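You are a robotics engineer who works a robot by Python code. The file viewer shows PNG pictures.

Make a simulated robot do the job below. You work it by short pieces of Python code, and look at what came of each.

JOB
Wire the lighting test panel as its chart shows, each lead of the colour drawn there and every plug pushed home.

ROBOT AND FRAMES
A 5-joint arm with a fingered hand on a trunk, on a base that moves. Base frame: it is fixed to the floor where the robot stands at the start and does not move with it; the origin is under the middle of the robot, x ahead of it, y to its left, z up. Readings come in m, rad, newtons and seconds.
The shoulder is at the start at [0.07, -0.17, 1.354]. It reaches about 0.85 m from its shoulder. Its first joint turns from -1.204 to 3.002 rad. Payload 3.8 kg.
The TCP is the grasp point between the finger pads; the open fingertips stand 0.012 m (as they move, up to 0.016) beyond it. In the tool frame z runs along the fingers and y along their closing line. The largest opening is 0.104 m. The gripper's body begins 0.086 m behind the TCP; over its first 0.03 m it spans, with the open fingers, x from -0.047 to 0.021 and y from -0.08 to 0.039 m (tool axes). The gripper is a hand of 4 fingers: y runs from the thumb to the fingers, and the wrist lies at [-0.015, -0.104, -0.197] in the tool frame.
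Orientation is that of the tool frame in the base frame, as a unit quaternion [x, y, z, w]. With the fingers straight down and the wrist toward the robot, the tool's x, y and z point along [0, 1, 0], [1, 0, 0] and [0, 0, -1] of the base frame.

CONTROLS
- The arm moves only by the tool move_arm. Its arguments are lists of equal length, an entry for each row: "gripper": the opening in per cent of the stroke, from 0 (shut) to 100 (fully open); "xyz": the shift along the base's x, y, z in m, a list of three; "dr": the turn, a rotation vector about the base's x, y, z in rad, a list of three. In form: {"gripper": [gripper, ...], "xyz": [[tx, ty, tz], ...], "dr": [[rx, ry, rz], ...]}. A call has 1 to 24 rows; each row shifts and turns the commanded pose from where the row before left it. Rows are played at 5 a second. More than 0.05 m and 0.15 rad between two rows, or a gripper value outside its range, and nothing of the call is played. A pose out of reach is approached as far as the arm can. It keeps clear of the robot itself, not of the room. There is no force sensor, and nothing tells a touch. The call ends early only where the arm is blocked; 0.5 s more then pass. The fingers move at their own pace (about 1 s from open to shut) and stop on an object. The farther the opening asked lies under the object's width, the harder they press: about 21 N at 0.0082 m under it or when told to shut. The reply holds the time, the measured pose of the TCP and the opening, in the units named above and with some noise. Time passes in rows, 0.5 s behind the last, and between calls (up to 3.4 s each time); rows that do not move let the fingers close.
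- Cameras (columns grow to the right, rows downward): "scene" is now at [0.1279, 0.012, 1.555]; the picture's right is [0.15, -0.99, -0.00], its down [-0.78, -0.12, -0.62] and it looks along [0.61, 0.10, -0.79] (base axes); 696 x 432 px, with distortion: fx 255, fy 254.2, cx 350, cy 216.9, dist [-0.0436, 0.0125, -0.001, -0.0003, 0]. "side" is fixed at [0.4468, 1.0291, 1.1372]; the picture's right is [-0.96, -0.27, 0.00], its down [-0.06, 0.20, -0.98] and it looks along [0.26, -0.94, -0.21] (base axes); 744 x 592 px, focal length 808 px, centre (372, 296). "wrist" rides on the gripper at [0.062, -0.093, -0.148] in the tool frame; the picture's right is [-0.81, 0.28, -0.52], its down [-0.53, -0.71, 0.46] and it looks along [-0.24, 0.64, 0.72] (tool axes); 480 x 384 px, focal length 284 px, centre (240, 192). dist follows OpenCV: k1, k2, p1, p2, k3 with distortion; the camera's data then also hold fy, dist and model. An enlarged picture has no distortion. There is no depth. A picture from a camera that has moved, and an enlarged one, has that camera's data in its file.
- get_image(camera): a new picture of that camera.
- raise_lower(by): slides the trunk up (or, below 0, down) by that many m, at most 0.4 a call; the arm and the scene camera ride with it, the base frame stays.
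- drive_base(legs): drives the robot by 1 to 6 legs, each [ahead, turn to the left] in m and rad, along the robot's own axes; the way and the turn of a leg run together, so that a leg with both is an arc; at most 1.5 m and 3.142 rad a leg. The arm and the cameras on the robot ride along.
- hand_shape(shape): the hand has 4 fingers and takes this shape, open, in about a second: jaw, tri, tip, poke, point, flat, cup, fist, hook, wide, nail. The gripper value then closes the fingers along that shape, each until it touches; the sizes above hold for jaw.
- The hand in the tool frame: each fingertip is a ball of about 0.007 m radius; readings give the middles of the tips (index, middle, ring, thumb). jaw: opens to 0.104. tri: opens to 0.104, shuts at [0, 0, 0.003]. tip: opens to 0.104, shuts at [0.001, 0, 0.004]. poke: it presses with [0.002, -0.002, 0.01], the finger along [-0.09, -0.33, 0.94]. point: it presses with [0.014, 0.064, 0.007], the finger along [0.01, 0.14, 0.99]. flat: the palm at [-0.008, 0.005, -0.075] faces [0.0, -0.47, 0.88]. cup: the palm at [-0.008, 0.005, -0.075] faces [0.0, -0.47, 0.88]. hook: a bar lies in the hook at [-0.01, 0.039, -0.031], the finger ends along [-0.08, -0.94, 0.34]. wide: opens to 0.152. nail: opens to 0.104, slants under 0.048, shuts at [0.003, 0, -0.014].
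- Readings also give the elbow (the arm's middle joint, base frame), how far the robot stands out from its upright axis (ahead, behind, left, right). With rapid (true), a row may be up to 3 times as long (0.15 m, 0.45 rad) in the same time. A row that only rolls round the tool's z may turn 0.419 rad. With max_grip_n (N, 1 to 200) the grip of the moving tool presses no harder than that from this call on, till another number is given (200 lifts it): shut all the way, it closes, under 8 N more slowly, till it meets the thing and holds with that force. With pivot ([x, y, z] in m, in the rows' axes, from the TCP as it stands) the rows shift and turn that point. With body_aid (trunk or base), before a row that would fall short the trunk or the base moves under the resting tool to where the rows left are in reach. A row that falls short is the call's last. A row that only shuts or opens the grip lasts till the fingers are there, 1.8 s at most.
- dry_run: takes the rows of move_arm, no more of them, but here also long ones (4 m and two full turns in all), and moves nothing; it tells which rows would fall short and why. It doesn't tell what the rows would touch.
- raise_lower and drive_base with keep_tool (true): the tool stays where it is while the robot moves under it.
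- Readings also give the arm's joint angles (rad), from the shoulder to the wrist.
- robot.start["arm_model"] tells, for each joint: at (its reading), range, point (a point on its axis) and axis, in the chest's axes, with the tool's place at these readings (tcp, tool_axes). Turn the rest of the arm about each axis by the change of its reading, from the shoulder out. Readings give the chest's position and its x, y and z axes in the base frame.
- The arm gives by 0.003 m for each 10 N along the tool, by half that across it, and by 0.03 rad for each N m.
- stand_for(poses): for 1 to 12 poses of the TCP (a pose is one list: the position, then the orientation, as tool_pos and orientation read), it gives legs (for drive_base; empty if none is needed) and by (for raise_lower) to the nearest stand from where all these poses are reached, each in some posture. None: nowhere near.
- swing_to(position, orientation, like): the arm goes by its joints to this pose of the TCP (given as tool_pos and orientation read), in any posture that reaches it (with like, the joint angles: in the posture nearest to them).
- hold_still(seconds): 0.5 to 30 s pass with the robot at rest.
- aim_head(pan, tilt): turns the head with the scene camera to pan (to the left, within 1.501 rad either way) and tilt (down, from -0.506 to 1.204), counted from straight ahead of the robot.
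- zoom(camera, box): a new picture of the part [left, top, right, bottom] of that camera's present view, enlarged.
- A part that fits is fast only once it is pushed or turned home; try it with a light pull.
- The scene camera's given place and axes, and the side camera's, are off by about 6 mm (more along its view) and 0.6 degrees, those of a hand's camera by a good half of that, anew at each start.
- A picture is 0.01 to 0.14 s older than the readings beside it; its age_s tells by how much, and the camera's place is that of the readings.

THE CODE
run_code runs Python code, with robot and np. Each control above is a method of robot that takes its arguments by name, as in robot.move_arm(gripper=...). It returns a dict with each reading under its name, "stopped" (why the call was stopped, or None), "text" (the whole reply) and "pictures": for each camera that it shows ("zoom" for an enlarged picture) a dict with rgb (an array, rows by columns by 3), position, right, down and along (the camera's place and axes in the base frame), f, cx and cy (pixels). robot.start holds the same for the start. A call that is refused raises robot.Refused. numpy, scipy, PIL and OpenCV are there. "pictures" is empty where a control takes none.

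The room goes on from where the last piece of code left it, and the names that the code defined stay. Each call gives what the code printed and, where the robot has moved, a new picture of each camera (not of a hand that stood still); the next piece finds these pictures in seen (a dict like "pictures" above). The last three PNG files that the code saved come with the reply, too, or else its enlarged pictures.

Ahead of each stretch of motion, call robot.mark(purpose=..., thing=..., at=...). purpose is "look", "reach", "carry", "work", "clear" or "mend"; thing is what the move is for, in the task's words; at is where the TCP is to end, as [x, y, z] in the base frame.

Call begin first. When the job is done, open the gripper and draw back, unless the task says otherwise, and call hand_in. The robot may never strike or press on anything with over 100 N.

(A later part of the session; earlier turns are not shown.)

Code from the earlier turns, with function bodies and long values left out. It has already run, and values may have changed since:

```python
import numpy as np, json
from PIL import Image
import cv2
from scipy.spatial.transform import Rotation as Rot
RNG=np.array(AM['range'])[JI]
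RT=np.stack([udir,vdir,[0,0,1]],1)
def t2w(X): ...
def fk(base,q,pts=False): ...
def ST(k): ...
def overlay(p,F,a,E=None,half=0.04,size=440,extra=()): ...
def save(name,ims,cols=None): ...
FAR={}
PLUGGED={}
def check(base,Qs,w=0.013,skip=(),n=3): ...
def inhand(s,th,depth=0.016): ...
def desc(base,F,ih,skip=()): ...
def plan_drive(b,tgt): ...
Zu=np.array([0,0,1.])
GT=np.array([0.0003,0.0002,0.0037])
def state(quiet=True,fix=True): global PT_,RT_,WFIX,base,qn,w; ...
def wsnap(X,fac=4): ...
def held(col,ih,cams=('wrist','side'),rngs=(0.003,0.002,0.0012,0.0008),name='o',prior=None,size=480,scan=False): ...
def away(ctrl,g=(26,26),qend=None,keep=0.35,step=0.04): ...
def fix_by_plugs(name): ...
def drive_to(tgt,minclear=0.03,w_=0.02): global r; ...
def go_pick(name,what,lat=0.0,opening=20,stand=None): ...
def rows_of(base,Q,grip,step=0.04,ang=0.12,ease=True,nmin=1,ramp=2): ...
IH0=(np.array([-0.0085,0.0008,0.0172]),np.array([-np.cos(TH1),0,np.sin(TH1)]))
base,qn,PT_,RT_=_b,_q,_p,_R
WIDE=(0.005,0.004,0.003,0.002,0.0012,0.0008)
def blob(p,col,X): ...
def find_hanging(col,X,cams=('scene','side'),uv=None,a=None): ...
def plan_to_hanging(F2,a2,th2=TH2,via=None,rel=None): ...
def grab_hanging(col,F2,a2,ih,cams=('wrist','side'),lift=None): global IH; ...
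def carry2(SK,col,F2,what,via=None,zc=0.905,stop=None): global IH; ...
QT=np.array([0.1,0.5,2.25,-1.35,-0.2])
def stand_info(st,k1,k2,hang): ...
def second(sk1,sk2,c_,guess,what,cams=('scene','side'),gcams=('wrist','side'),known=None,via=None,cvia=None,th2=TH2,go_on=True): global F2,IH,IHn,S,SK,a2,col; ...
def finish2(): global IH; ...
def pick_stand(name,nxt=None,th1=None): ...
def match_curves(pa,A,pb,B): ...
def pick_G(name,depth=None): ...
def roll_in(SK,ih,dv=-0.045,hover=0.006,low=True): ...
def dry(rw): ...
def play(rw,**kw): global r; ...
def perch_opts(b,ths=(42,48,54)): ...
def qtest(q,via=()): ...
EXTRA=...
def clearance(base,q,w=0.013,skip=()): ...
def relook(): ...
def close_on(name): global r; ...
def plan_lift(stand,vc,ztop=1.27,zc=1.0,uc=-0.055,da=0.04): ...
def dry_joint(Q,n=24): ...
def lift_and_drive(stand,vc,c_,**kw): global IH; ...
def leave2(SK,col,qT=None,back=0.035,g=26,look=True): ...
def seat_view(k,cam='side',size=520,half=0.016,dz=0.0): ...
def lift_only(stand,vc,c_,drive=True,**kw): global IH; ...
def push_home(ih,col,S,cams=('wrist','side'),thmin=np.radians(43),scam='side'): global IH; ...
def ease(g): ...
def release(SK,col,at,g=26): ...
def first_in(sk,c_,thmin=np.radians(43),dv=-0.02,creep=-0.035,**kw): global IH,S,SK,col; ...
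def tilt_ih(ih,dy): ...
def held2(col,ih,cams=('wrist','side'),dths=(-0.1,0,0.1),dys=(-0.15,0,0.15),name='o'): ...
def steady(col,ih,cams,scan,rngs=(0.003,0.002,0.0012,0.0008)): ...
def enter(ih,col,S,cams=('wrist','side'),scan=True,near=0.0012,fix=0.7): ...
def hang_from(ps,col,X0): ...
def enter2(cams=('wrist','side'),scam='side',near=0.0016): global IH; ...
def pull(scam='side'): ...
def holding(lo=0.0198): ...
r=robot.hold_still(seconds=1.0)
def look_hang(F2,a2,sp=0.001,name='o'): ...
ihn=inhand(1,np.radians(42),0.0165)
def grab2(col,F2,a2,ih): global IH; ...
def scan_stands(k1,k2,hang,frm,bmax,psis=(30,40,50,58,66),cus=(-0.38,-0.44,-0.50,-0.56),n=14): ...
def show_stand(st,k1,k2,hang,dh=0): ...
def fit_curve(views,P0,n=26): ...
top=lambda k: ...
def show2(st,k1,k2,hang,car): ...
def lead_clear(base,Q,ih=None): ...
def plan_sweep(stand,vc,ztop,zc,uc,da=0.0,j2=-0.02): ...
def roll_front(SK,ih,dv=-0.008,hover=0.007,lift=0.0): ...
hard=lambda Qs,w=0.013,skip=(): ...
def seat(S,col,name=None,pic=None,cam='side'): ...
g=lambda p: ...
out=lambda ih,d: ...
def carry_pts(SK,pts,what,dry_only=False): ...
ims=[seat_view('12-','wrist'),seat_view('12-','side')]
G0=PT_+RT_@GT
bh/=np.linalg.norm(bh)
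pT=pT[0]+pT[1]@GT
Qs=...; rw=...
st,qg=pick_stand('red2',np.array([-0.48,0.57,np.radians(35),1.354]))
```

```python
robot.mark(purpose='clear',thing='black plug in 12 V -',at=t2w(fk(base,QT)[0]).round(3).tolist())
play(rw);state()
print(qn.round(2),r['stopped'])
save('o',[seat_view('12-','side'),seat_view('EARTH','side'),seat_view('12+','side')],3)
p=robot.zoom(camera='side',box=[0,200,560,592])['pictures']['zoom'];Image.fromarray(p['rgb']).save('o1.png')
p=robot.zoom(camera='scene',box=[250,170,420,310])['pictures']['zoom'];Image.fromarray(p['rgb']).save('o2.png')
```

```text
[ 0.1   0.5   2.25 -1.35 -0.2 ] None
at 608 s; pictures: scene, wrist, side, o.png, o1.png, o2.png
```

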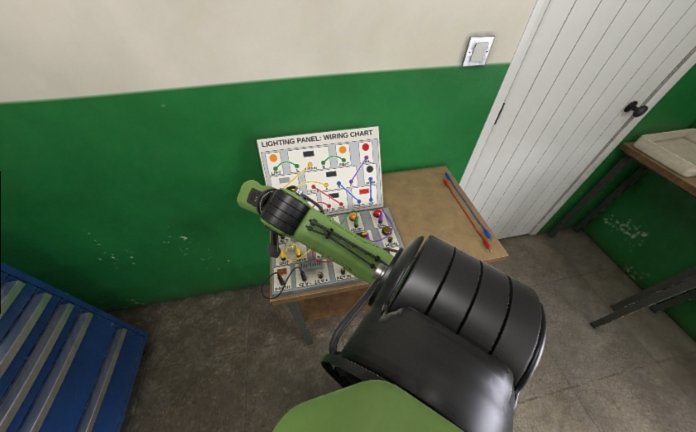

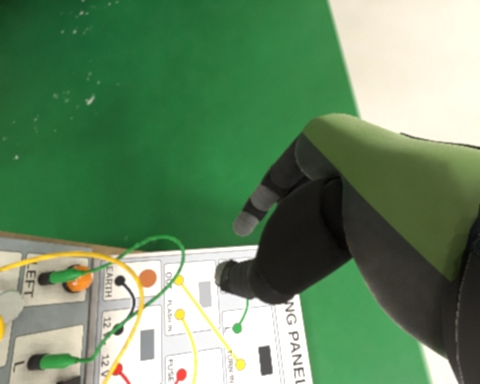

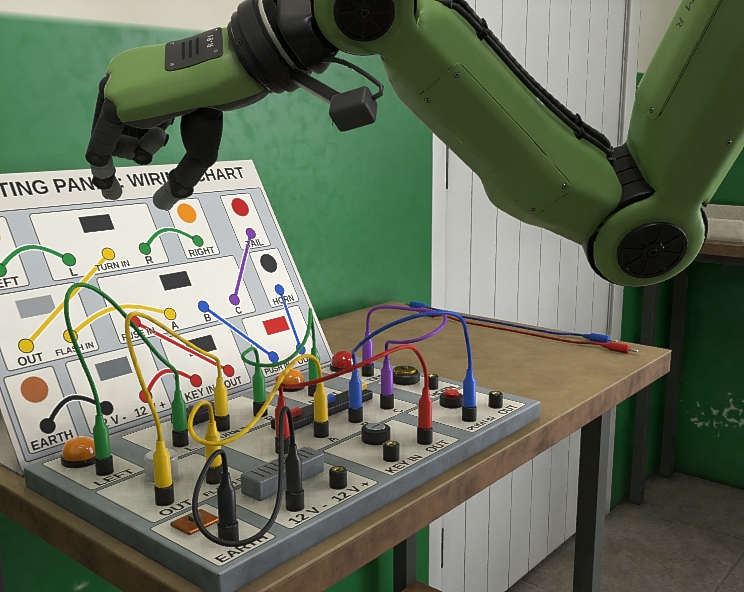

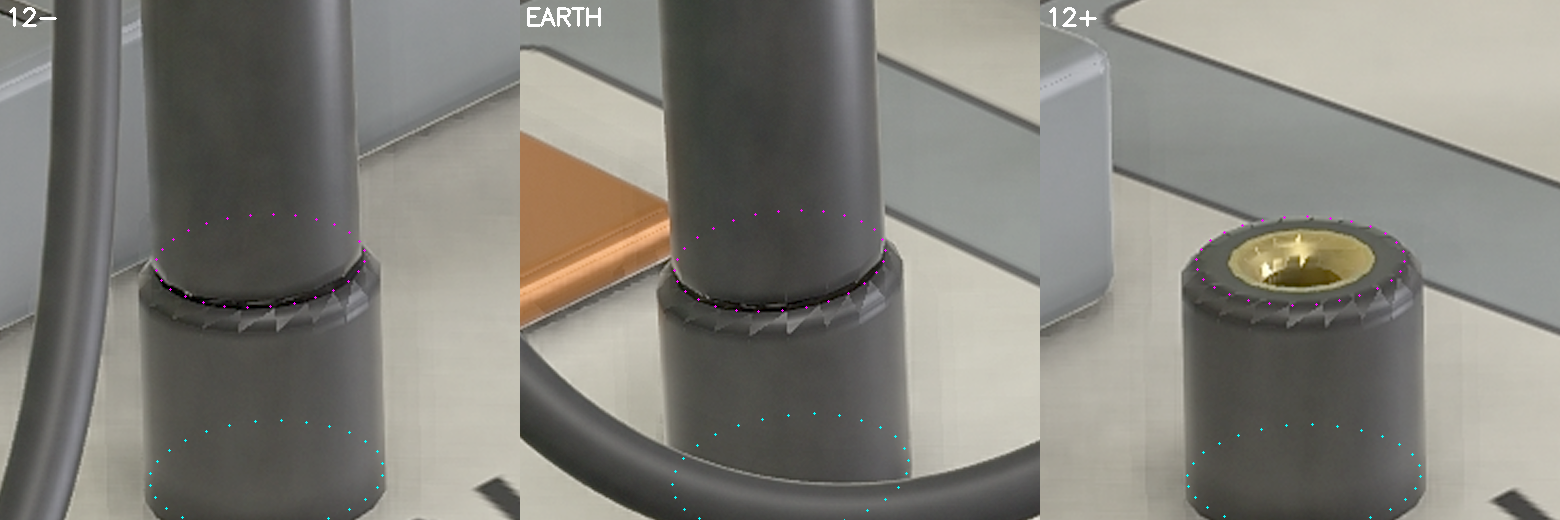

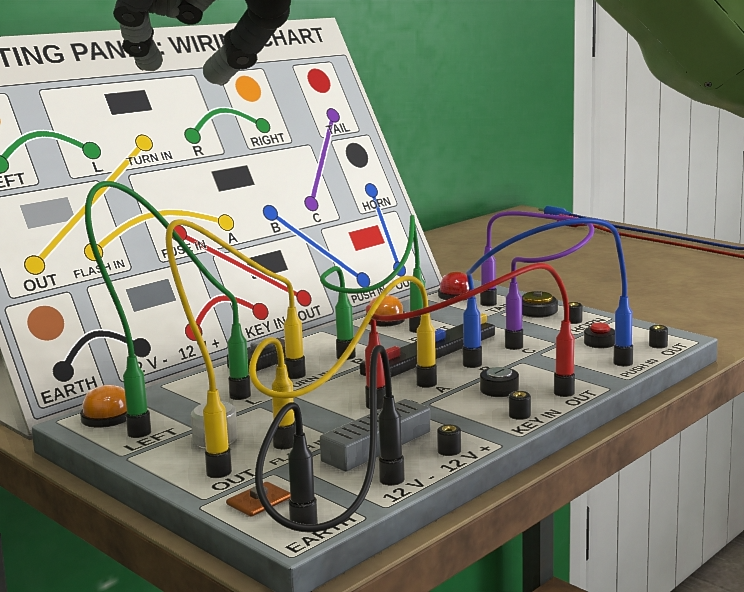

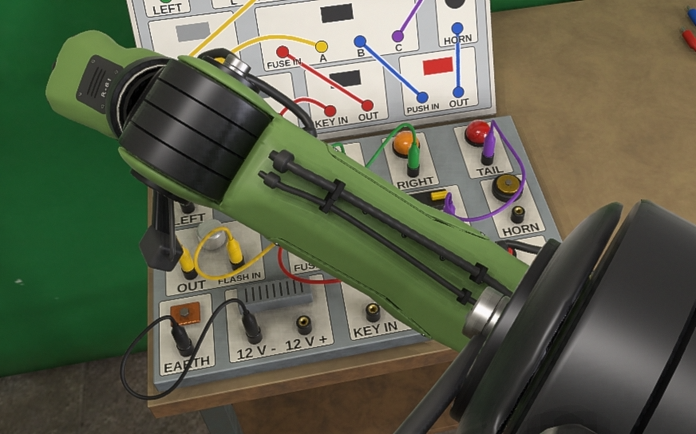

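```python
for st in ([-0.47,0.51,42],[-0.48,0.57,35],[-0.49,0.62,29],[-0.47,0.54,36],[-0.46,0.48,44]):
    st=np.array([st[0],st[1],np.radians(st[2]),1.354])
    show2(st,'12+','KEY',(-0.02,0.65,0.625),(-0.04,0.648,0.965))
    for hv in (0.60,0.69): print('     hang',hv,desc(st,np.array([-0.02,hv,0.625]),ihn))
    print('     ',desc(st,ST('12+'),IH0,('12+',)))
```

```text
[-0.47  0.51] 42 carry [-0.29 -0.02  2.38 -1.21 -0.97]
     1st b82 [-0.31  0.33  1.89 -0.67  1.38] [(-12, 'rarch'), (9, 'battery'), (16, 'barch')]
     hang b-4 [-0.05  0.    0.81  0.25 -1.07] [(69, 'table'), (89, 'leg'), (103, 'panel')]
     2nd b-7 [-0.43  0.37  1.99 -0.57 -0.68] [(2, 'rarch'), (12, 'OUTK'), (18, 'key')]
     hang 0.6 b-5 q[-0.1  0.1  0.9  0.3 -1. ] (0.0689, 'table', 'palm') see-4/-1
     hang 0.69 b-2 q[ 0.  -0.   0.7  0.3 -1.1] (0.0698, 'table', 'palm') see2/-5
      b82 q[-0.3  0.3  1.9 -0.7  1.4] (-0.0119, 'rarch', 'palm') see-7/16
[-0.48  0.57] 35 carry [-0.31 -0.01  2.39 -1.21 -0.97]
     1st b76 [-0.31  0.32  1.89 -0.67  1.37] [(-15, 'rarch'), (9, 'battery'), (16, 'OUTK')]
     hang b-11 [-0.07  0.01  0.83  0.25 -1.07] [(67, 'table'), (85, 'leg'), (101, 'panel')]
     2nd b-15 [-0.4   0.36  1.98 -0.58 -0.68] [(-1, 'rarch'), (16, 'OUTK'), (20, 'key')]
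     hang 0.6 b-12 q[-0.1  0.1  0.9  0.3 -1. ] (0.0666, 'table', 'palm') see-4/-1
     hang 0.69 b-9 q[ 0.  -0.   0.7  0.3 -1.1] (0.0677, 'table', 'palm') see1/-5
      b76 q[-0.3  0.3  1.9 -0.7  1.4] (-0.0153, 'rarch', 'palm') see-7/15
[-0.49  0.62] 29 carry [-0.31  0.01  2.39 -1.2  -0.96]
     1st b70 [-0.29  0.31  1.88 -0.68  1.35] [(-10, 'rarch'), (10, 'battery'), (17, 'OUTK')]
     hang b-17 [-0.06  0.01  0.82  0.25 -1.06] [(65, 'table'), (82, 'leg'), (99, 'panel')]
     2nd b-21 [-0.36  0.35  1.95 -0.6  -0.68] [(-4, 'rarch'), (17, '12+'), (19, 'OUTK')]
     hang 0.6 b-19 q[-0.1  0.1  0.9  0.3 -1. ] (0.0643, 'table', 'palm') see-3/-1
     hang 0.69 b-15 q[ 0.  -0.   0.7  0.3 -1.1] (0.0657, 'table', 'palm') see1/-5
      b70 q[-0.3  0.3  1.9 -0.7  1.4] (-0.0104, 'rarch', 'palm') see-7/14
[-0.47  0.54] 36 carry [-0.28 -0.1   2.38 -1.24 -0.98]
     1st b78 [-0.29  0.25  1.9  -0.69  1.29] [(-15, 'rarch'), (9, 'battery'), (16, 'OUTK')]
     hang b-8 [-0.05 -0.03  0.81  0.25 -1.11] [(68, 'table'), (86, 'leg'), (101, 'panel')]
     2nd b-13 [-0.39  0.28  1.99 -0.6  -0.77] [(0, 'rarch'), (15, 'OUTK'), (20, 'key')]
     hang 0.6 b-10 q[-0.1  0.   0.9  0.3 -1. ] (0.0672, 'table', 'palm') see-4/-1
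     hang 0.69 b-7 q[ 0.  -0.1  0.7  0.3 -1.2] (0.0684, 'table', 'palm') see2/-5
      b78 q[-0.3  0.3  1.9 -0.7  1.3] (-0.0146, 'rarch', 'palm') see-8/15
[-0.46  0.48] 44 carry [-0.27 -0.07  2.36 -1.22 -0.98]
     1st b85 [-0.29  0.29  1.89 -0.68  1.33] [(-14, 'rarch'), (9, 'battery'), (15, 'barch')]
     hang b-1 [-0.03 -0.02  0.79  0.25 -1.09] [(70, 'table'), (90, 'leg'), (103, 'panel')]
     2nd b-5 [-0.41  0.31  2.   -0.59 -0.73] [(3, 'rarch'), (11, 'OUTK'), (18, 'key')]
     hang 0.6 b-3 q[-0.1  0.   0.9  0.3 -1. ] (0.0696, 'table', 'palm') see-4/-0
     hang 0.69 b1 q[ 0.1 -0.1  0.7  0.3 -1.1] (0.0705, 'table', 'palm') see3/-5
      b85 q[-0.3  0.3  1.9 -0.7  1.3] (-0.0142, 'rarch', 'palm') see-7/16
at 608 s; pictures: none, as the robot has not moved
```

```python
STD=np.array([-0.478,0.53,np.radians(40.5),1.354]);show2(STD,'12+','KEY',(-0.02,0.65,0.625),(-0.04,0.648,0.965));print(RNG.round(2))
stand=pick_stand('red2',STD);print(stand)
go_pick('red2','red lead for 12 V + to KEY IN',stand=stand)
```

```text
[-0.48  0.53] 40 carry [-0.3   0.01  2.38 -1.2  -0.96]
     1st b80 [-0.31  0.35  1.89 -0.66  1.4 ] [(-12, 'rarch'), (9, 'battery'), (16, 'barch')]
     hang b-5 [-0.06  0.02  0.81  0.25 -1.05] [(69, 'table'), (88, 'leg'), (102, 'panel')]
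     2nd b-9 [-0.43  0.4   1.98 -0.56 -0.64] [(1, 'rarch'), (13, 'OUTK'), (19, 'key')]
[[-1.15  2.97]
 [-0.26  2.57]
 [ 0.03  2.51]
 [-2.01  2.01]
 [-3.    3.  ]]
(array([-0.4   , -0.0416,  1.2566,  1.3539]), array([-0.3036,  0.928 ,  0.8699,  0.2068,  0.0541]))
legs [[-0.099, 0.968], [-0.463, 0.0], [-0.099, -0.513]] max base u -0.391 hand u -0.263 0.098 clear (0.1121, 'barch', 'upper')
  landed [-0.4012 -0.0528  1.255   1.3542] wanted [-0.4    -0.0416  1.2566  1.3539] None
  theta 49.1 yaw 0.004 tilt 0.001
  17 [(0.0132, 'red2', 'index', 16), (0.0209, 'table', 'thumb', 16), (0.0212, 'blu2', 'thumb', 16)]
hand is off its reading by [-0.2  0.8  0.5] mm [ 0.2  0.2 -0.1] mrad; rms mm 0.11 [37, 34]
t 620.7 base [-0.4013 -0.0543  1.2556  1.3534] q [-0.267  0.913  0.869  0.182  0.019] pinch [0.3748 0.0542 0.829 ] w 0.0198 tips [-0.0001, 0.0164, 0.0038] [0.0, -0.0184, 0.0027]
hand is off its reading by [-0.   0.6  0.6] mm [0. 0. 0.] mrad; rms mm 0.08 [28, 31]
  pinch - aim mm [ 1.  -0.8  1. ]
at 621 s; pictures: scene, wrist, side, o.png
```

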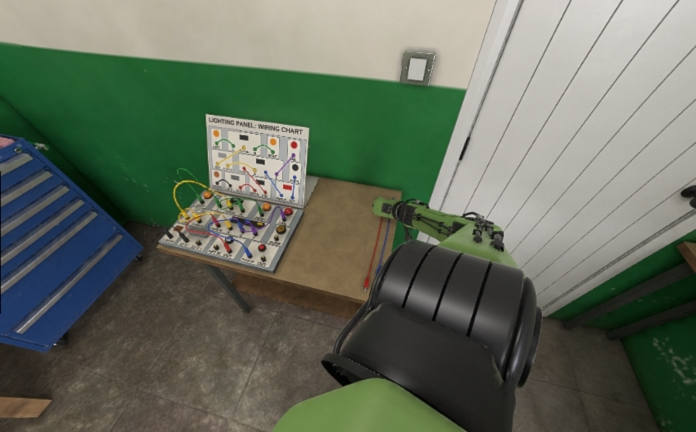

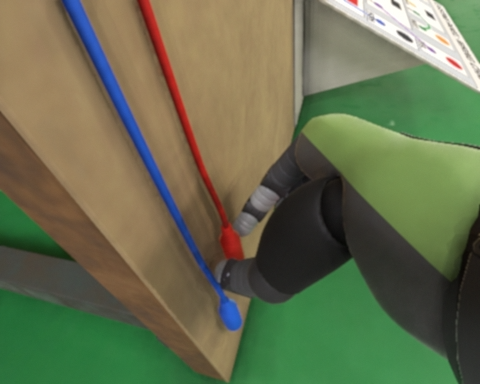

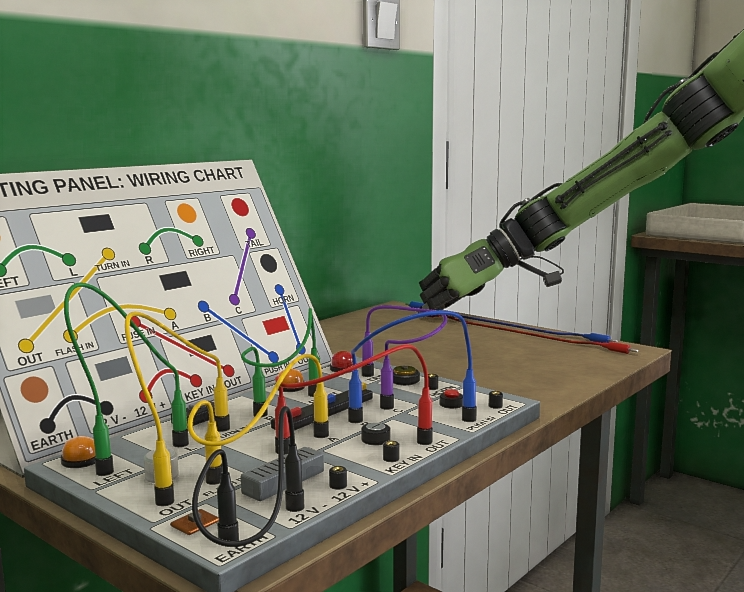

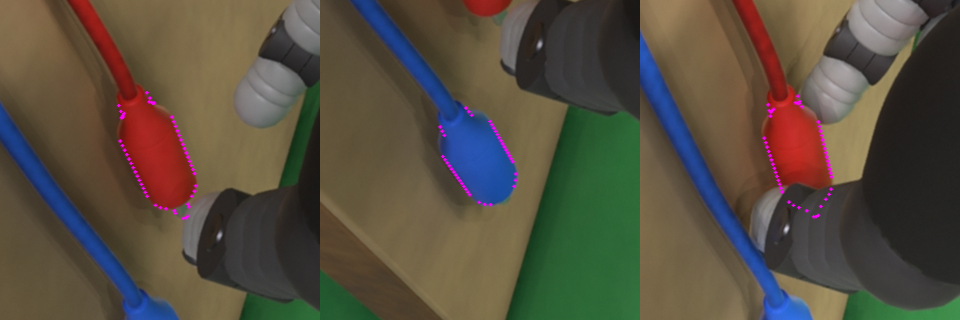

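```python
IH=close_on('red2');print(IH)
p=wsnap(FAR['red2'][0],3);save('o',[overlay(p,*FAR['red2'],size=480)])
```

```text
hand is off its reading by [-0.2  0.7  0.1] mm [-0.  -0.   0.1] mrad; rms mm 0.1 [4, 35]
  closed: width 0.0031 tips [-0.0001  0.0133  0.0048] [ 0.0005 -0.012   0.0037] pinch-aim [0.7 2.7 2.1]
  spring mm [-0.4 -3.2 -2.8]
(array([-0.0082, -0.0026,  0.0172]), array([-0.6459, -0.006 ,  0.7634]))
at 622 s; pictures: scene, wrist, side, o.png
```

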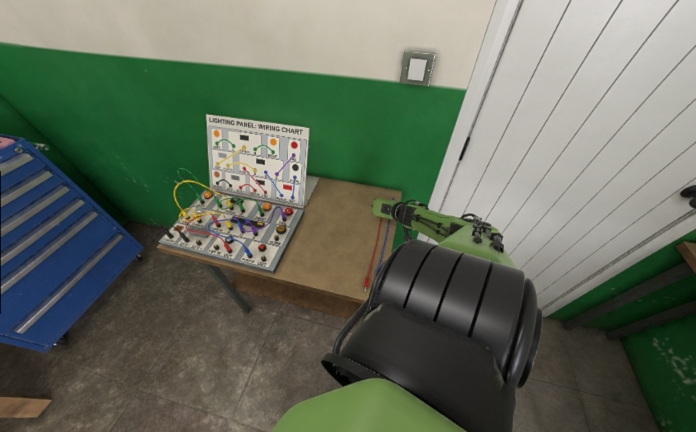

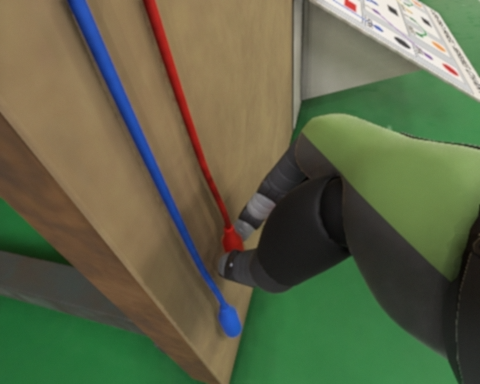

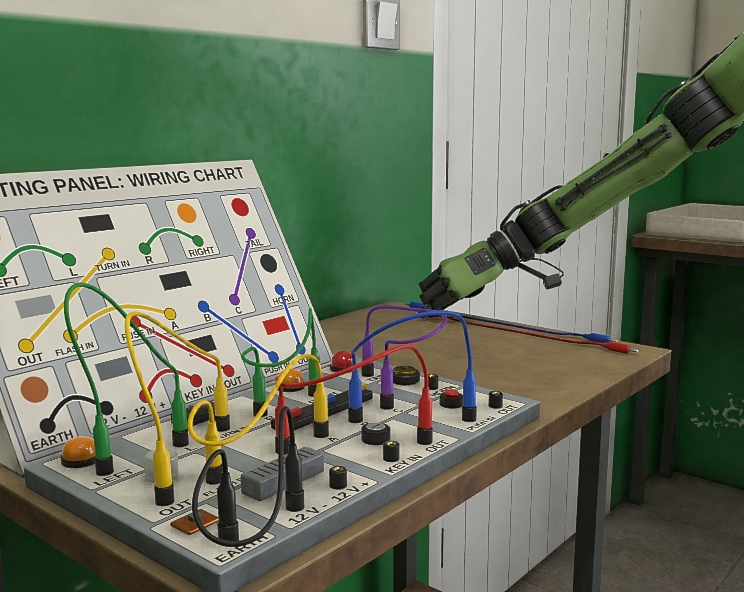

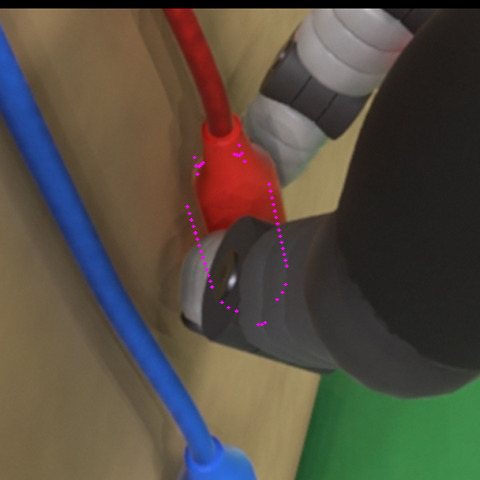

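```python
del FAR['red2']
try:
    A,B,Q=plan_lift(STD,0.648,ztop=1.365,zc=0.965,uc=-0.04)
except AssertionError as e: print('assert')
print(dry(A[0]),lead_clear(base,Q))
print(np.array([fk(base,q)[0] for q in A[1]]).round(3)[::2])
print(np.array([fk(base,q)[0] for q in B[1]]).round(3)[::2]);print(B[1][::2].round(2))
```

```text
lift rows 16 27 qc [-0.3   0.01  2.38 -1.2  -0.96] [(0.049, 'table', 'index', 0), (0.0525, 'blu2', 'thumb', 0), (0.1357, 'wall', 'index', 0)] q range [-0.59 -0.12  0.84 -1.89 -1.43] [0.32 1.55 2.4  0.21 0.58]
None (np.float64(0.081), 'panel', 81, array([-0.075,  0.384,  1.235]))
[[0.372 0.058 0.831]
 [0.369 0.059 0.858]
 [0.36  0.064 0.904]
 [0.351 0.067 0.955]
 [0.343 0.062 1.017]
 [0.331 0.054 1.098]
 [0.322 0.055 1.186]
 [0.316 0.08  1.27 ]
 [0.305 0.101 1.315]]
[[ 0.305  0.101  1.315]
 [ 0.295  0.118  1.336]
 [ 0.275  0.159  1.356]
 [ 0.246  0.215  1.363]
 [ 0.207  0.271  1.366]
 [ 0.156  0.322  1.371]
 [ 0.092  0.364  1.372]
 [ 0.016  0.391  1.35 ]
 [-0.034  0.395  1.278]
 [-0.059  0.38   1.188]
 [-0.075  0.351  1.103]
 [-0.088  0.319  1.04 ]
 [-0.092  0.291  0.995]
 [-0.092  0.277  0.973]]
[[-0.05  1.55  2.06 -1.88 -0.06]
 [ 0.02  1.53  2.11 -1.85 -0.14]
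 [ 0.13  1.48  2.2  -1.75 -0.25]
 [ 0.22  1.36  2.27 -1.57 -0.4 ]
 [ 0.28  1.21  2.32 -1.37 -0.58]
 [ 0.32  1.04  2.36 -1.17 -0.8 ]
 [ 0.31  0.81  2.37 -0.93 -1.04]
 [ 0.23  0.46  2.38 -0.64 -1.27]
 [ 0.06  0.09  2.37 -0.49 -1.4 ]
 [-0.12 -0.1   2.37 -0.49 -1.42]
 [-0.26 -0.11  2.38 -0.6  -1.35]
 [-0.33 -0.08  2.4  -0.8  -1.22]
 [-0.33 -0.02  2.4  -1.03 -1.07]
 [-0.31  0.01  2.39 -1.17 -0.98]]
at 622 s; pictures: scene, wrist, side
```

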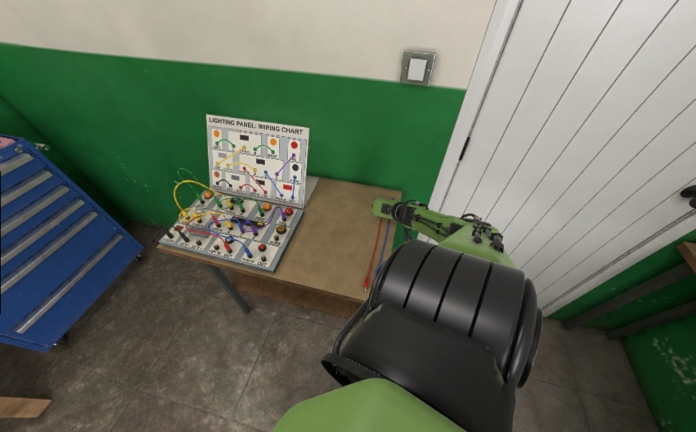

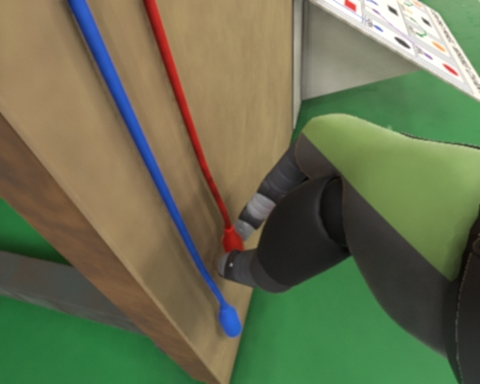

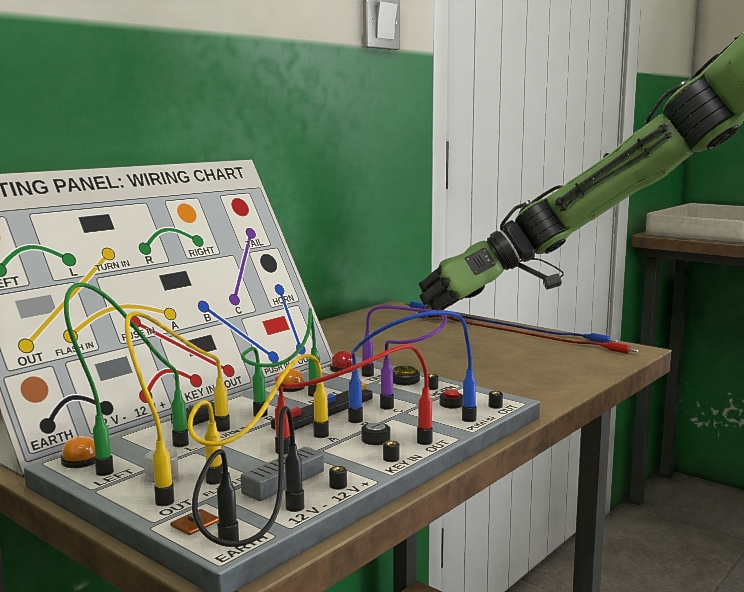

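```python
robot.mark(purpose='carry',thing='red lead to 12 V +',at=t2w(ST('12+')+[0,0,0.03]).round(3).tolist())
play(A[0]);state();holding()
for da in (0.0,0.04,-0.03):
    B,Q=plan_sweep(STD,0.648,1.365,0.965,-0.04,da);print(da,dry(B[0]))
```

```text
27 [-0.38 -0.03  2.06 -1.89 -1.56] [ 0.32  1.55  2.39 -0.46 -0.06] (np.float64(0.064), 'panel', 48, array([-0.062,  0.372,  1.223])) [(0.1567, 'table', 'thumb', 27), (0.1644, 'panel', 'index', 27), (0.1863, 'wall', 'index', 0)]
0.0 would fall short: row 17 (row 17: the arm can't take that pose from this posture; short by 0.013 m and 0.035 rad; another posture of the arm reaches the last pose; with body_aid the robot looks for a place from which the rows are in reach)
fingertips at the last pose, as now bent (base frame): [[0.38, 0.177, 0.983], [0.338, 0.161, 1.032], [0.345, 0.159, 1.05], [0.379, 0.155, 0.984]]
27 [-0.38 -0.03  2.06 -1.89 -1.42] [ 0.32  1.55  2.39 -0.45 -0.06] (np.float64(0.079), 'panel', 48, array([-0.076,  0.38 ,  1.225])) [(0.1567, 'table', 'thumb', 27), (0.1644, 'panel', 'index', 27), (0.1863, 'wall', 'index', 0)]
0.04 would fall short: row 21, 22, 23, 24 (row 21: the arm would meet the robot's body; short by 0.007 m and 0.017 rad; no clear posture reaches the last pose from here; it does with the base -0.1 m ahead and 0.0 to the left; with body_aid the robot looks for a place from which the rows are in reach)
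fingertips at the last pose, as now bent (base frame): [[0.379, 0.18, 0.987], [0.338, 0.163, 1.036], [0.345, 0.16, 1.054], [0.378, 0.158, 0.987]]
27 [-0.39  0.    2.06 -1.89 -1.52] [ 0.3   1.55  2.39 -0.43 -0.06] (np.float64(0.052), 'panel', 48, array([-0.049,  0.366,  1.222])) [(0.1567, 'table', 'thumb', 27), (0.1644, 'panel', 'index', 27), (0.1863, 'wall', 'index', 0)]
-0.03 would fall short: row 16 (row 16: the arm can't take that pose from this posture; short by 0.012 m and 0.017 rad; another posture of the arm reaches the last pose; with body_aid the robot looks for a place from which the rows are in reach)
fingertips at the last pose, as now bent (base frame): [[0.38, 0.175, 0.982], [0.339, 0.16, 1.03], [0.346, 0.158, 1.049], [0.38, 0.153, 0.983]]
at 628 s; pictures: scene, wrist, side
```

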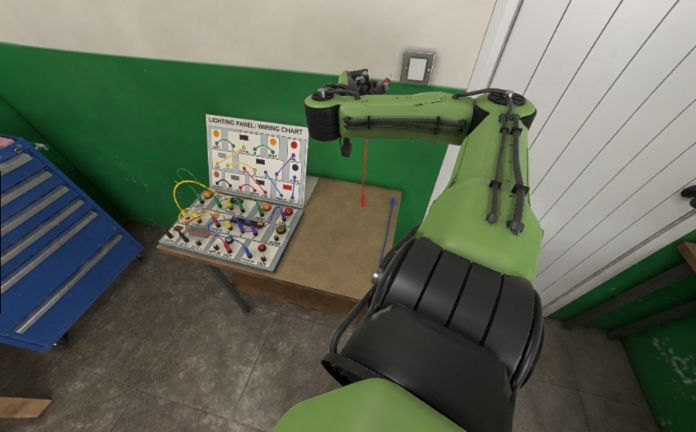

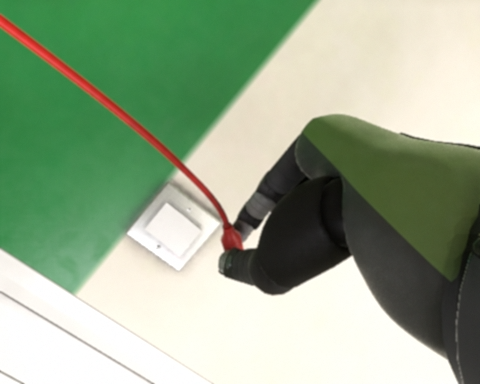

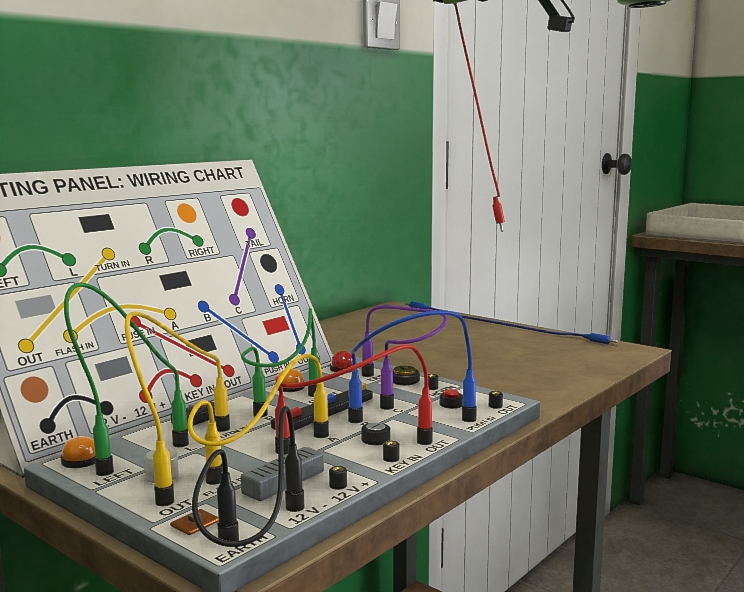

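```python
from scipy.ndimage import gaussian_filter1d
def smooth_sweep(stand,vc,ztop,zc,uc,da,floor=0.02,sig=3):
    B,Q=plan_sweep(stand,vc,ztop,zc,uc,da);Q=Q.copy();qe=Q[-1].copy();q0=Q[0].copy()
    Q[:,1]=np.maximum(Q[:,1],floor);Q[-1]=qe
    n=len(Q);ext=np.vstack([2*q0-Q[1:15][::-1],Q,2*qe-Q[-15:-1][::-1]]);Q=gaussian_filter1d(ext,sig,axis=0)[14:14+n]
    B=rows_of(base,Q,0,step=0.0495,ang=0.147,ramp=3);print('  smooth',len(B[1])-1,Q.min(0).round(2),Q.max(0).round(2),lead_clear(base,Q),check(base,B[1],n=1));return B,Q
for da,fl in ((0.04,0.02),(0.02,0.03),(0.04,0.05)):
    B,Q=smooth_sweep(STD,0.648,1.365,0.965,-0.04,da,fl);print(da,fl,dry(B[0]))
print(np.hstack([np.array([fk(base,q)[0] for q in B[1]]),B[1],np.array([[fk(base,q)[1][2,1]] for q in B[1]])]).round(2))
```

```text
27 [-0.38 -0.03  2.06 -1.89 -1.42] [ 0.32  1.55  2.39 -0.45 -0.06] (np.float64(0.079), 'panel', 48, array([-0.076,  0.38 ,  1.225])) [(0.1567, 'table', 'thumb', 27), (0.1644, 'panel', 'index', 27), (0.1863, 'wall', 'index', 0)]
  smooth 25 [-0.36  0.01  2.06 -1.89 -1.4 ] [ 0.31  1.55  2.38 -0.46 -0.06] (np.float64(0.073), 'panel', 48, array([-0.07 ,  0.377,  1.225])) [(0.1567, 'table', 'thumb', 25)]
0.04 0.02 would fall short: row 17 (row 17: the arm can't take that pose from this posture; short by 0.013 m and 0.035 rad; another posture of the arm reaches the last pose; with body_aid the robot looks for a place from which the rows are in reach)
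fingertips at the last pose, as now bent (base frame): [[0.374, 0.17, 0.968], [0.339, 0.158, 1.022], [0.348, 0.156, 1.039], [0.374, 0.148, 0.97]]
27 [-0.38 -0.03  2.06 -1.89 -1.5 ] [ 0.32  1.55  2.39 -0.46 -0.06] (np.float64(0.071), 'panel', 48, array([-0.068,  0.376,  1.224])) [(0.1567, 'table', 'thumb', 27), (0.1644, 'panel', 'index', 27), (0.1863, 'wall', 'index', 0)]
  smooth 25 [-0.36  0.01  2.06 -1.89 -1.49] [ 0.31  1.55  2.38 -0.47 -0.06] (np.float64(0.065), 'panel', 49, array([-0.065,  0.371,  1.213])) [(0.1567, 'table', 'thumb', 25)]
0.02 0.03 None
27 [-0.38 -0.03  2.06 -1.89 -1.42] [ 0.32  1.55  2.39 -0.45 -0.06] (np.float64(0.079), 'panel', 48, array([-0.076,  0.38 ,  1.225])) [(0.1567, 'table', 'thumb', 27), (0.1644, 'panel', 'index', 27), (0.1863, 'wall', 'index', 0)]
  smooth 25 [-0.36  0.01  2.06 -1.89 -1.4 ] [ 0.31  1.55  2.38 -0.46 -0.06] (np.float64(0.07), 'panel', 49, array([-0.069,  0.373,  1.214])) [(0.1567, 'table', 'thumb', 25)]
0.04 0.05 would fall short: row 17, 20 (row 17: the arm can't take that pose from this posture; short by 0.025 m and 0.07 rad; another posture of the arm reaches the last pose; with body_aid the robot looks for a place from which the rows are in reach)
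fingertips at the last pose, as now bent (base frame): [[0.375, 0.169, 0.968], [0.34, 0.158, 1.022], [0.349, 0.156, 1.039], [0.374, 0.147, 0.97]]
[[ 0.31  0.1   1.31 -0.06  1.55  2.06 -1.89 -0.06 -0.11]
 [ 0.3   0.11  1.31 -0.03  1.53  2.07 -1.87 -0.08 -0.11]
 [ 0.3   0.12  1.32  0.01  1.5   2.1  -1.82 -0.11 -0.1 ]
 [ 0.29  0.15  1.32  0.08  1.46  2.13 -1.74 -0.16 -0.08]
 [ 0.28  0.18  1.33  0.15  1.41  2.17 -1.65 -0.23 -0.06]
 [ 0.27  0.21  1.34  0.21  1.35  2.21 -1.55 -0.31 -0.04]
 [ 0.25  0.24  1.35  0.25  1.29  2.24 -1.45 -0.4  -0.03]
 [ 0.22  0.27  1.36  0.28  1.22  2.27 -1.35 -0.5  -0.03]
 [ 0.2   0.3   1.37  0.3   1.15  2.3  -1.25 -0.61 -0.04]
 [ 0.17  0.32  1.37  0.31  1.07  2.33 -1.15 -0.73 -0.05]
 [ 0.13  0.34  1.37  0.31  0.97  2.36 -1.04 -0.86 -0.07]
 [ 0.1   0.36  1.37  0.3   0.85  2.37 -0.9  -1.01 -0.07]
 [ 0.05  0.38  1.36  0.26  0.68  2.37 -0.74 -1.17 -0.03]
 [ 0.02  0.39  1.34  0.21  0.48  2.37 -0.61 -1.29  0.05]
 [-0.01  0.39  1.31  0.14  0.28  2.37 -0.52 -1.37  0.16]
 [-0.03  0.39  1.28  0.05  0.12  2.37 -0.47 -1.39  0.25]
 [-0.04  0.38  1.23 -0.05  0.06  2.37 -0.46 -1.35  0.29]
 [-0.05  0.37  1.18 -0.14  0.05  2.37 -0.46 -1.27  0.31]
 [-0.05  0.36  1.14 -0.23  0.05  2.37 -0.48 -1.19  0.31]
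 [-0.06  0.34  1.09 -0.31  0.05  2.37 -0.54 -1.12  0.28]
 [-0.07  0.32  1.05 -0.35  0.05  2.38 -0.64 -1.08  0.23]
 [-0.07  0.31  1.02 -0.36  0.05  2.38 -0.77 -1.04  0.16]
 [-0.08  0.29  1.   -0.35  0.04  2.38 -0.93 -1.02  0.08]
 [-0.08  0.28  0.98 -0.33  0.03  2.38 -1.06 -0.99  0.02]
 [-0.09  0.28  0.97 -0.31  0.02  2.38 -1.15 -0.97 -0.02]
 [-0.09  0.27  0.97 -0.3   0.01  2.38 -1.2  -0.96 -0.04]]
at 632 s; pictures: scene, wrist, side
```

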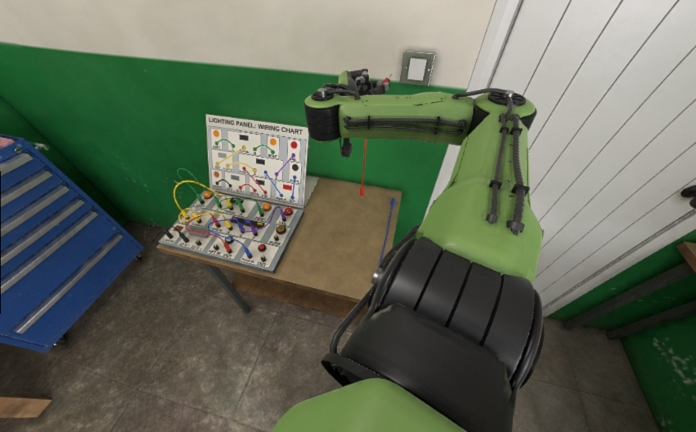

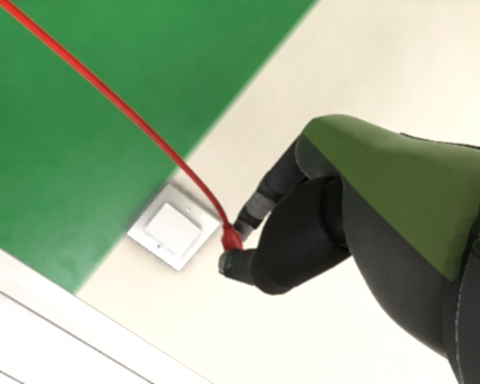

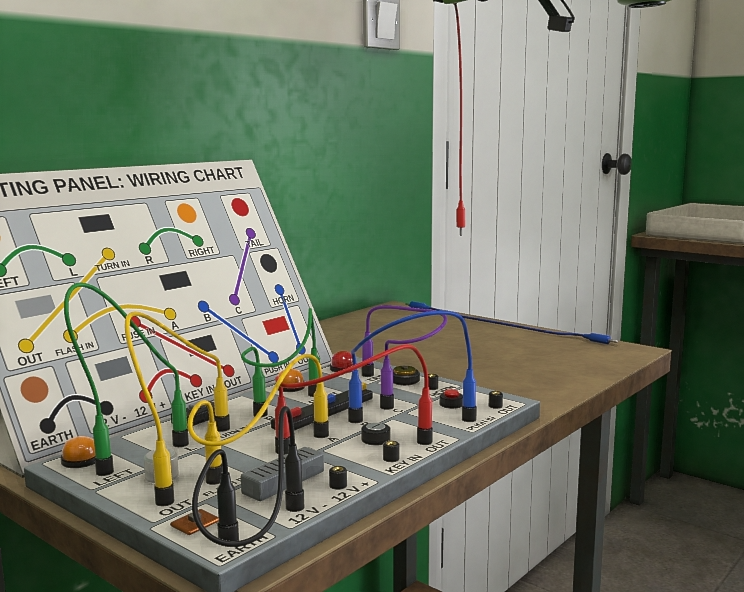

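```python
B,Q=smooth_sweep(STD,0.648,1.365,0.965,-0.04,0.02,0.03)
def to24(rw):
    rw={k:list(v) for k,v in rw.items()}
    while len(rw['gripper'])>24:
        X=np.array(rw['xyz']);D=np.array(rw['dr']);c=np.maximum(np.linalg.norm(X[1:]+X[:-1],axis=1)/0.05,np.linalg.norm(D[1:]+D[:-1],axis=1)/0.15);i=int(np.argmin(c))
        if c[i]>0.99: break
        rw['xyz'][i:i+2]=[(X[i]+X[i+1]).tolist()];rw['dr'][i:i+2]=[(Rot.from_rotvec(D[i+1])*Rot.from_rotvec(D[i])).as_rotvec().tolist()];rw['gripper'][i:i+2]=[rw['gripper'][i+1]]
    return rw
rw=to24(B[0]);print(len(rw['gripper']),dry(rw))
play(rw);state();holding();print(qn.round(2))
drive_to(STD,w_=0.013);holding()
IH=held('red',IH,scan=True);print(r['width'],r['fingertips'][0],r['fingertips'][3],IH)
```

```text
27 [-0.38 -0.03  2.06 -1.89 -1.5 ] [ 0.32  1.55  2.39 -0.46 -0.06] (np.float64(0.071), 'panel', 48, array([-0.068,  0.376,  1.224])) [(0.1567, 'table', 'thumb', 27), (0.1644, 'panel', 'index', 27), (0.1863, 'wall', 'index', 0)]
  smooth 25 [-0.36  0.01  2.06 -1.89 -1.49] [ 0.31  1.55  2.38 -0.47 -0.06] (np.float64(0.065), 'panel', 49, array([-0.065,  0.371,  1.213])) [(0.1567, 'table', 'thumb', 25)]
24 None
[-0.3   0.    2.38 -1.2  -0.97]
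legs [[0.091, 0.566], [0.425, 0.0], [0.091, -1.115]] max base u -0.394 hand u -0.42 -0.043 clear (0.0627, 'rarch', 'thumb')
  landed [-0.4781  0.5295  0.7079  1.3541] wanted [-0.478   0.53    0.7069  1.354 ] None
  n [22, 9] in hand: F [-0.0045  0.0061  0.0165] a [-0.5419  0.2837  0.7911] theta 55.6 depth mm 14.6 off mm [2.7 2.7 0.9]
0.0057 [0.0013, 0.01, 0.0045] [0.0002, -0.0114, 0.0035] (array([-0.0045,  0.0061,  0.0165]), array([-0.5419,  0.2837,  0.7911]))
at 645 s; pictures: scene, wrist, side, o.png
```

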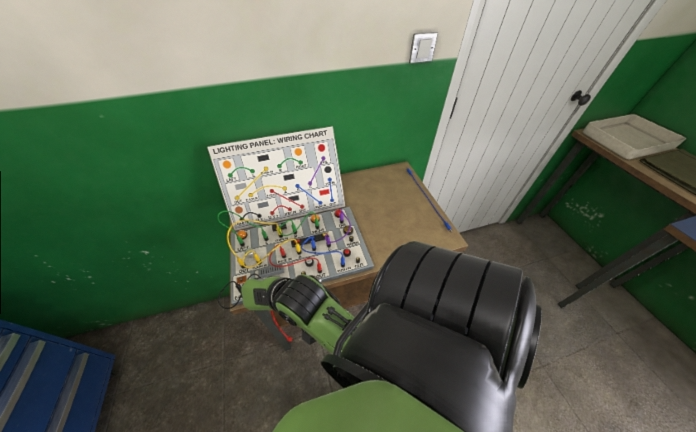

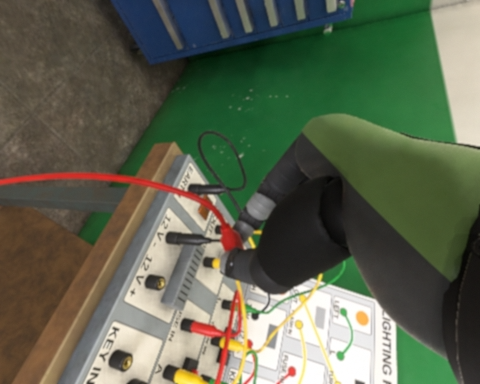

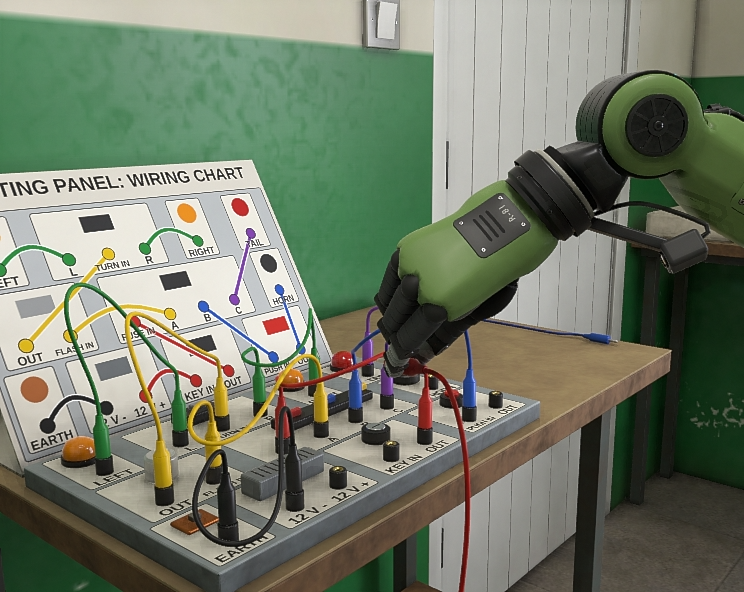

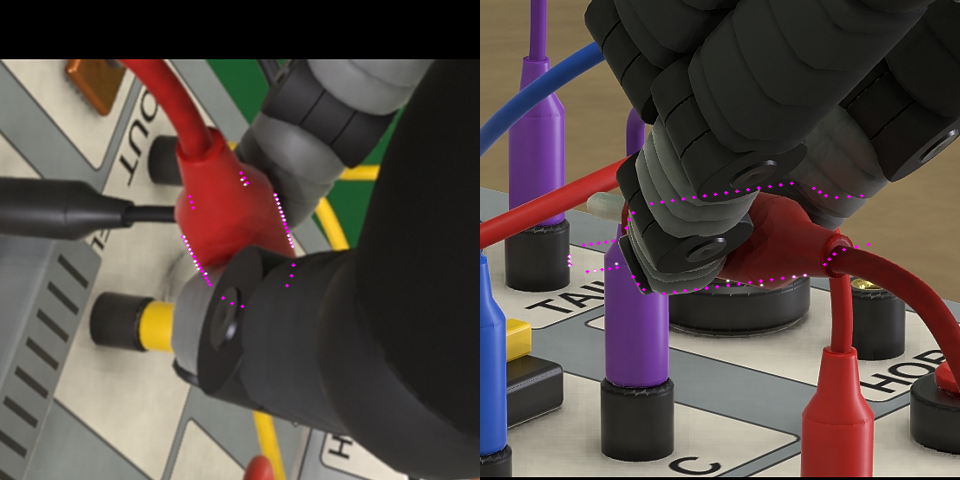

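```python
ims=[]
for th in (0.55,0.7,0.85):
    ih=held('red',inhand(-1,th,0.0165),scan=False,rngs=WIDE);ims+=[cv2.resize(i,(400,400)) for i in held.ims]
save('o',ims[0::2]+ims[1::2],3)
```

```text
  n [23, 28] in hand: F [-0.0095  0.0013  0.0165] a [-0.7207 -0.0285  0.6926] theta 43.9 depth mm 16.0 off mm [1.3 2.5 1.4]
  n [23, 28] in hand: F [-0.0095  0.0013  0.0165] a [-0.7226 -0.0276  0.6908] theta 43.7 depth mm 16.0 off mm [1.3 2.5 1.4]
  n [19, 29] in hand: F [-0.0095  0.0013  0.0165] a [-0.7224 -0.0272  0.691 ] theta 43.7 depth mm 16.0 off mm [1.3 2.5 1.4]
at 649 s; pictures: o.png
```

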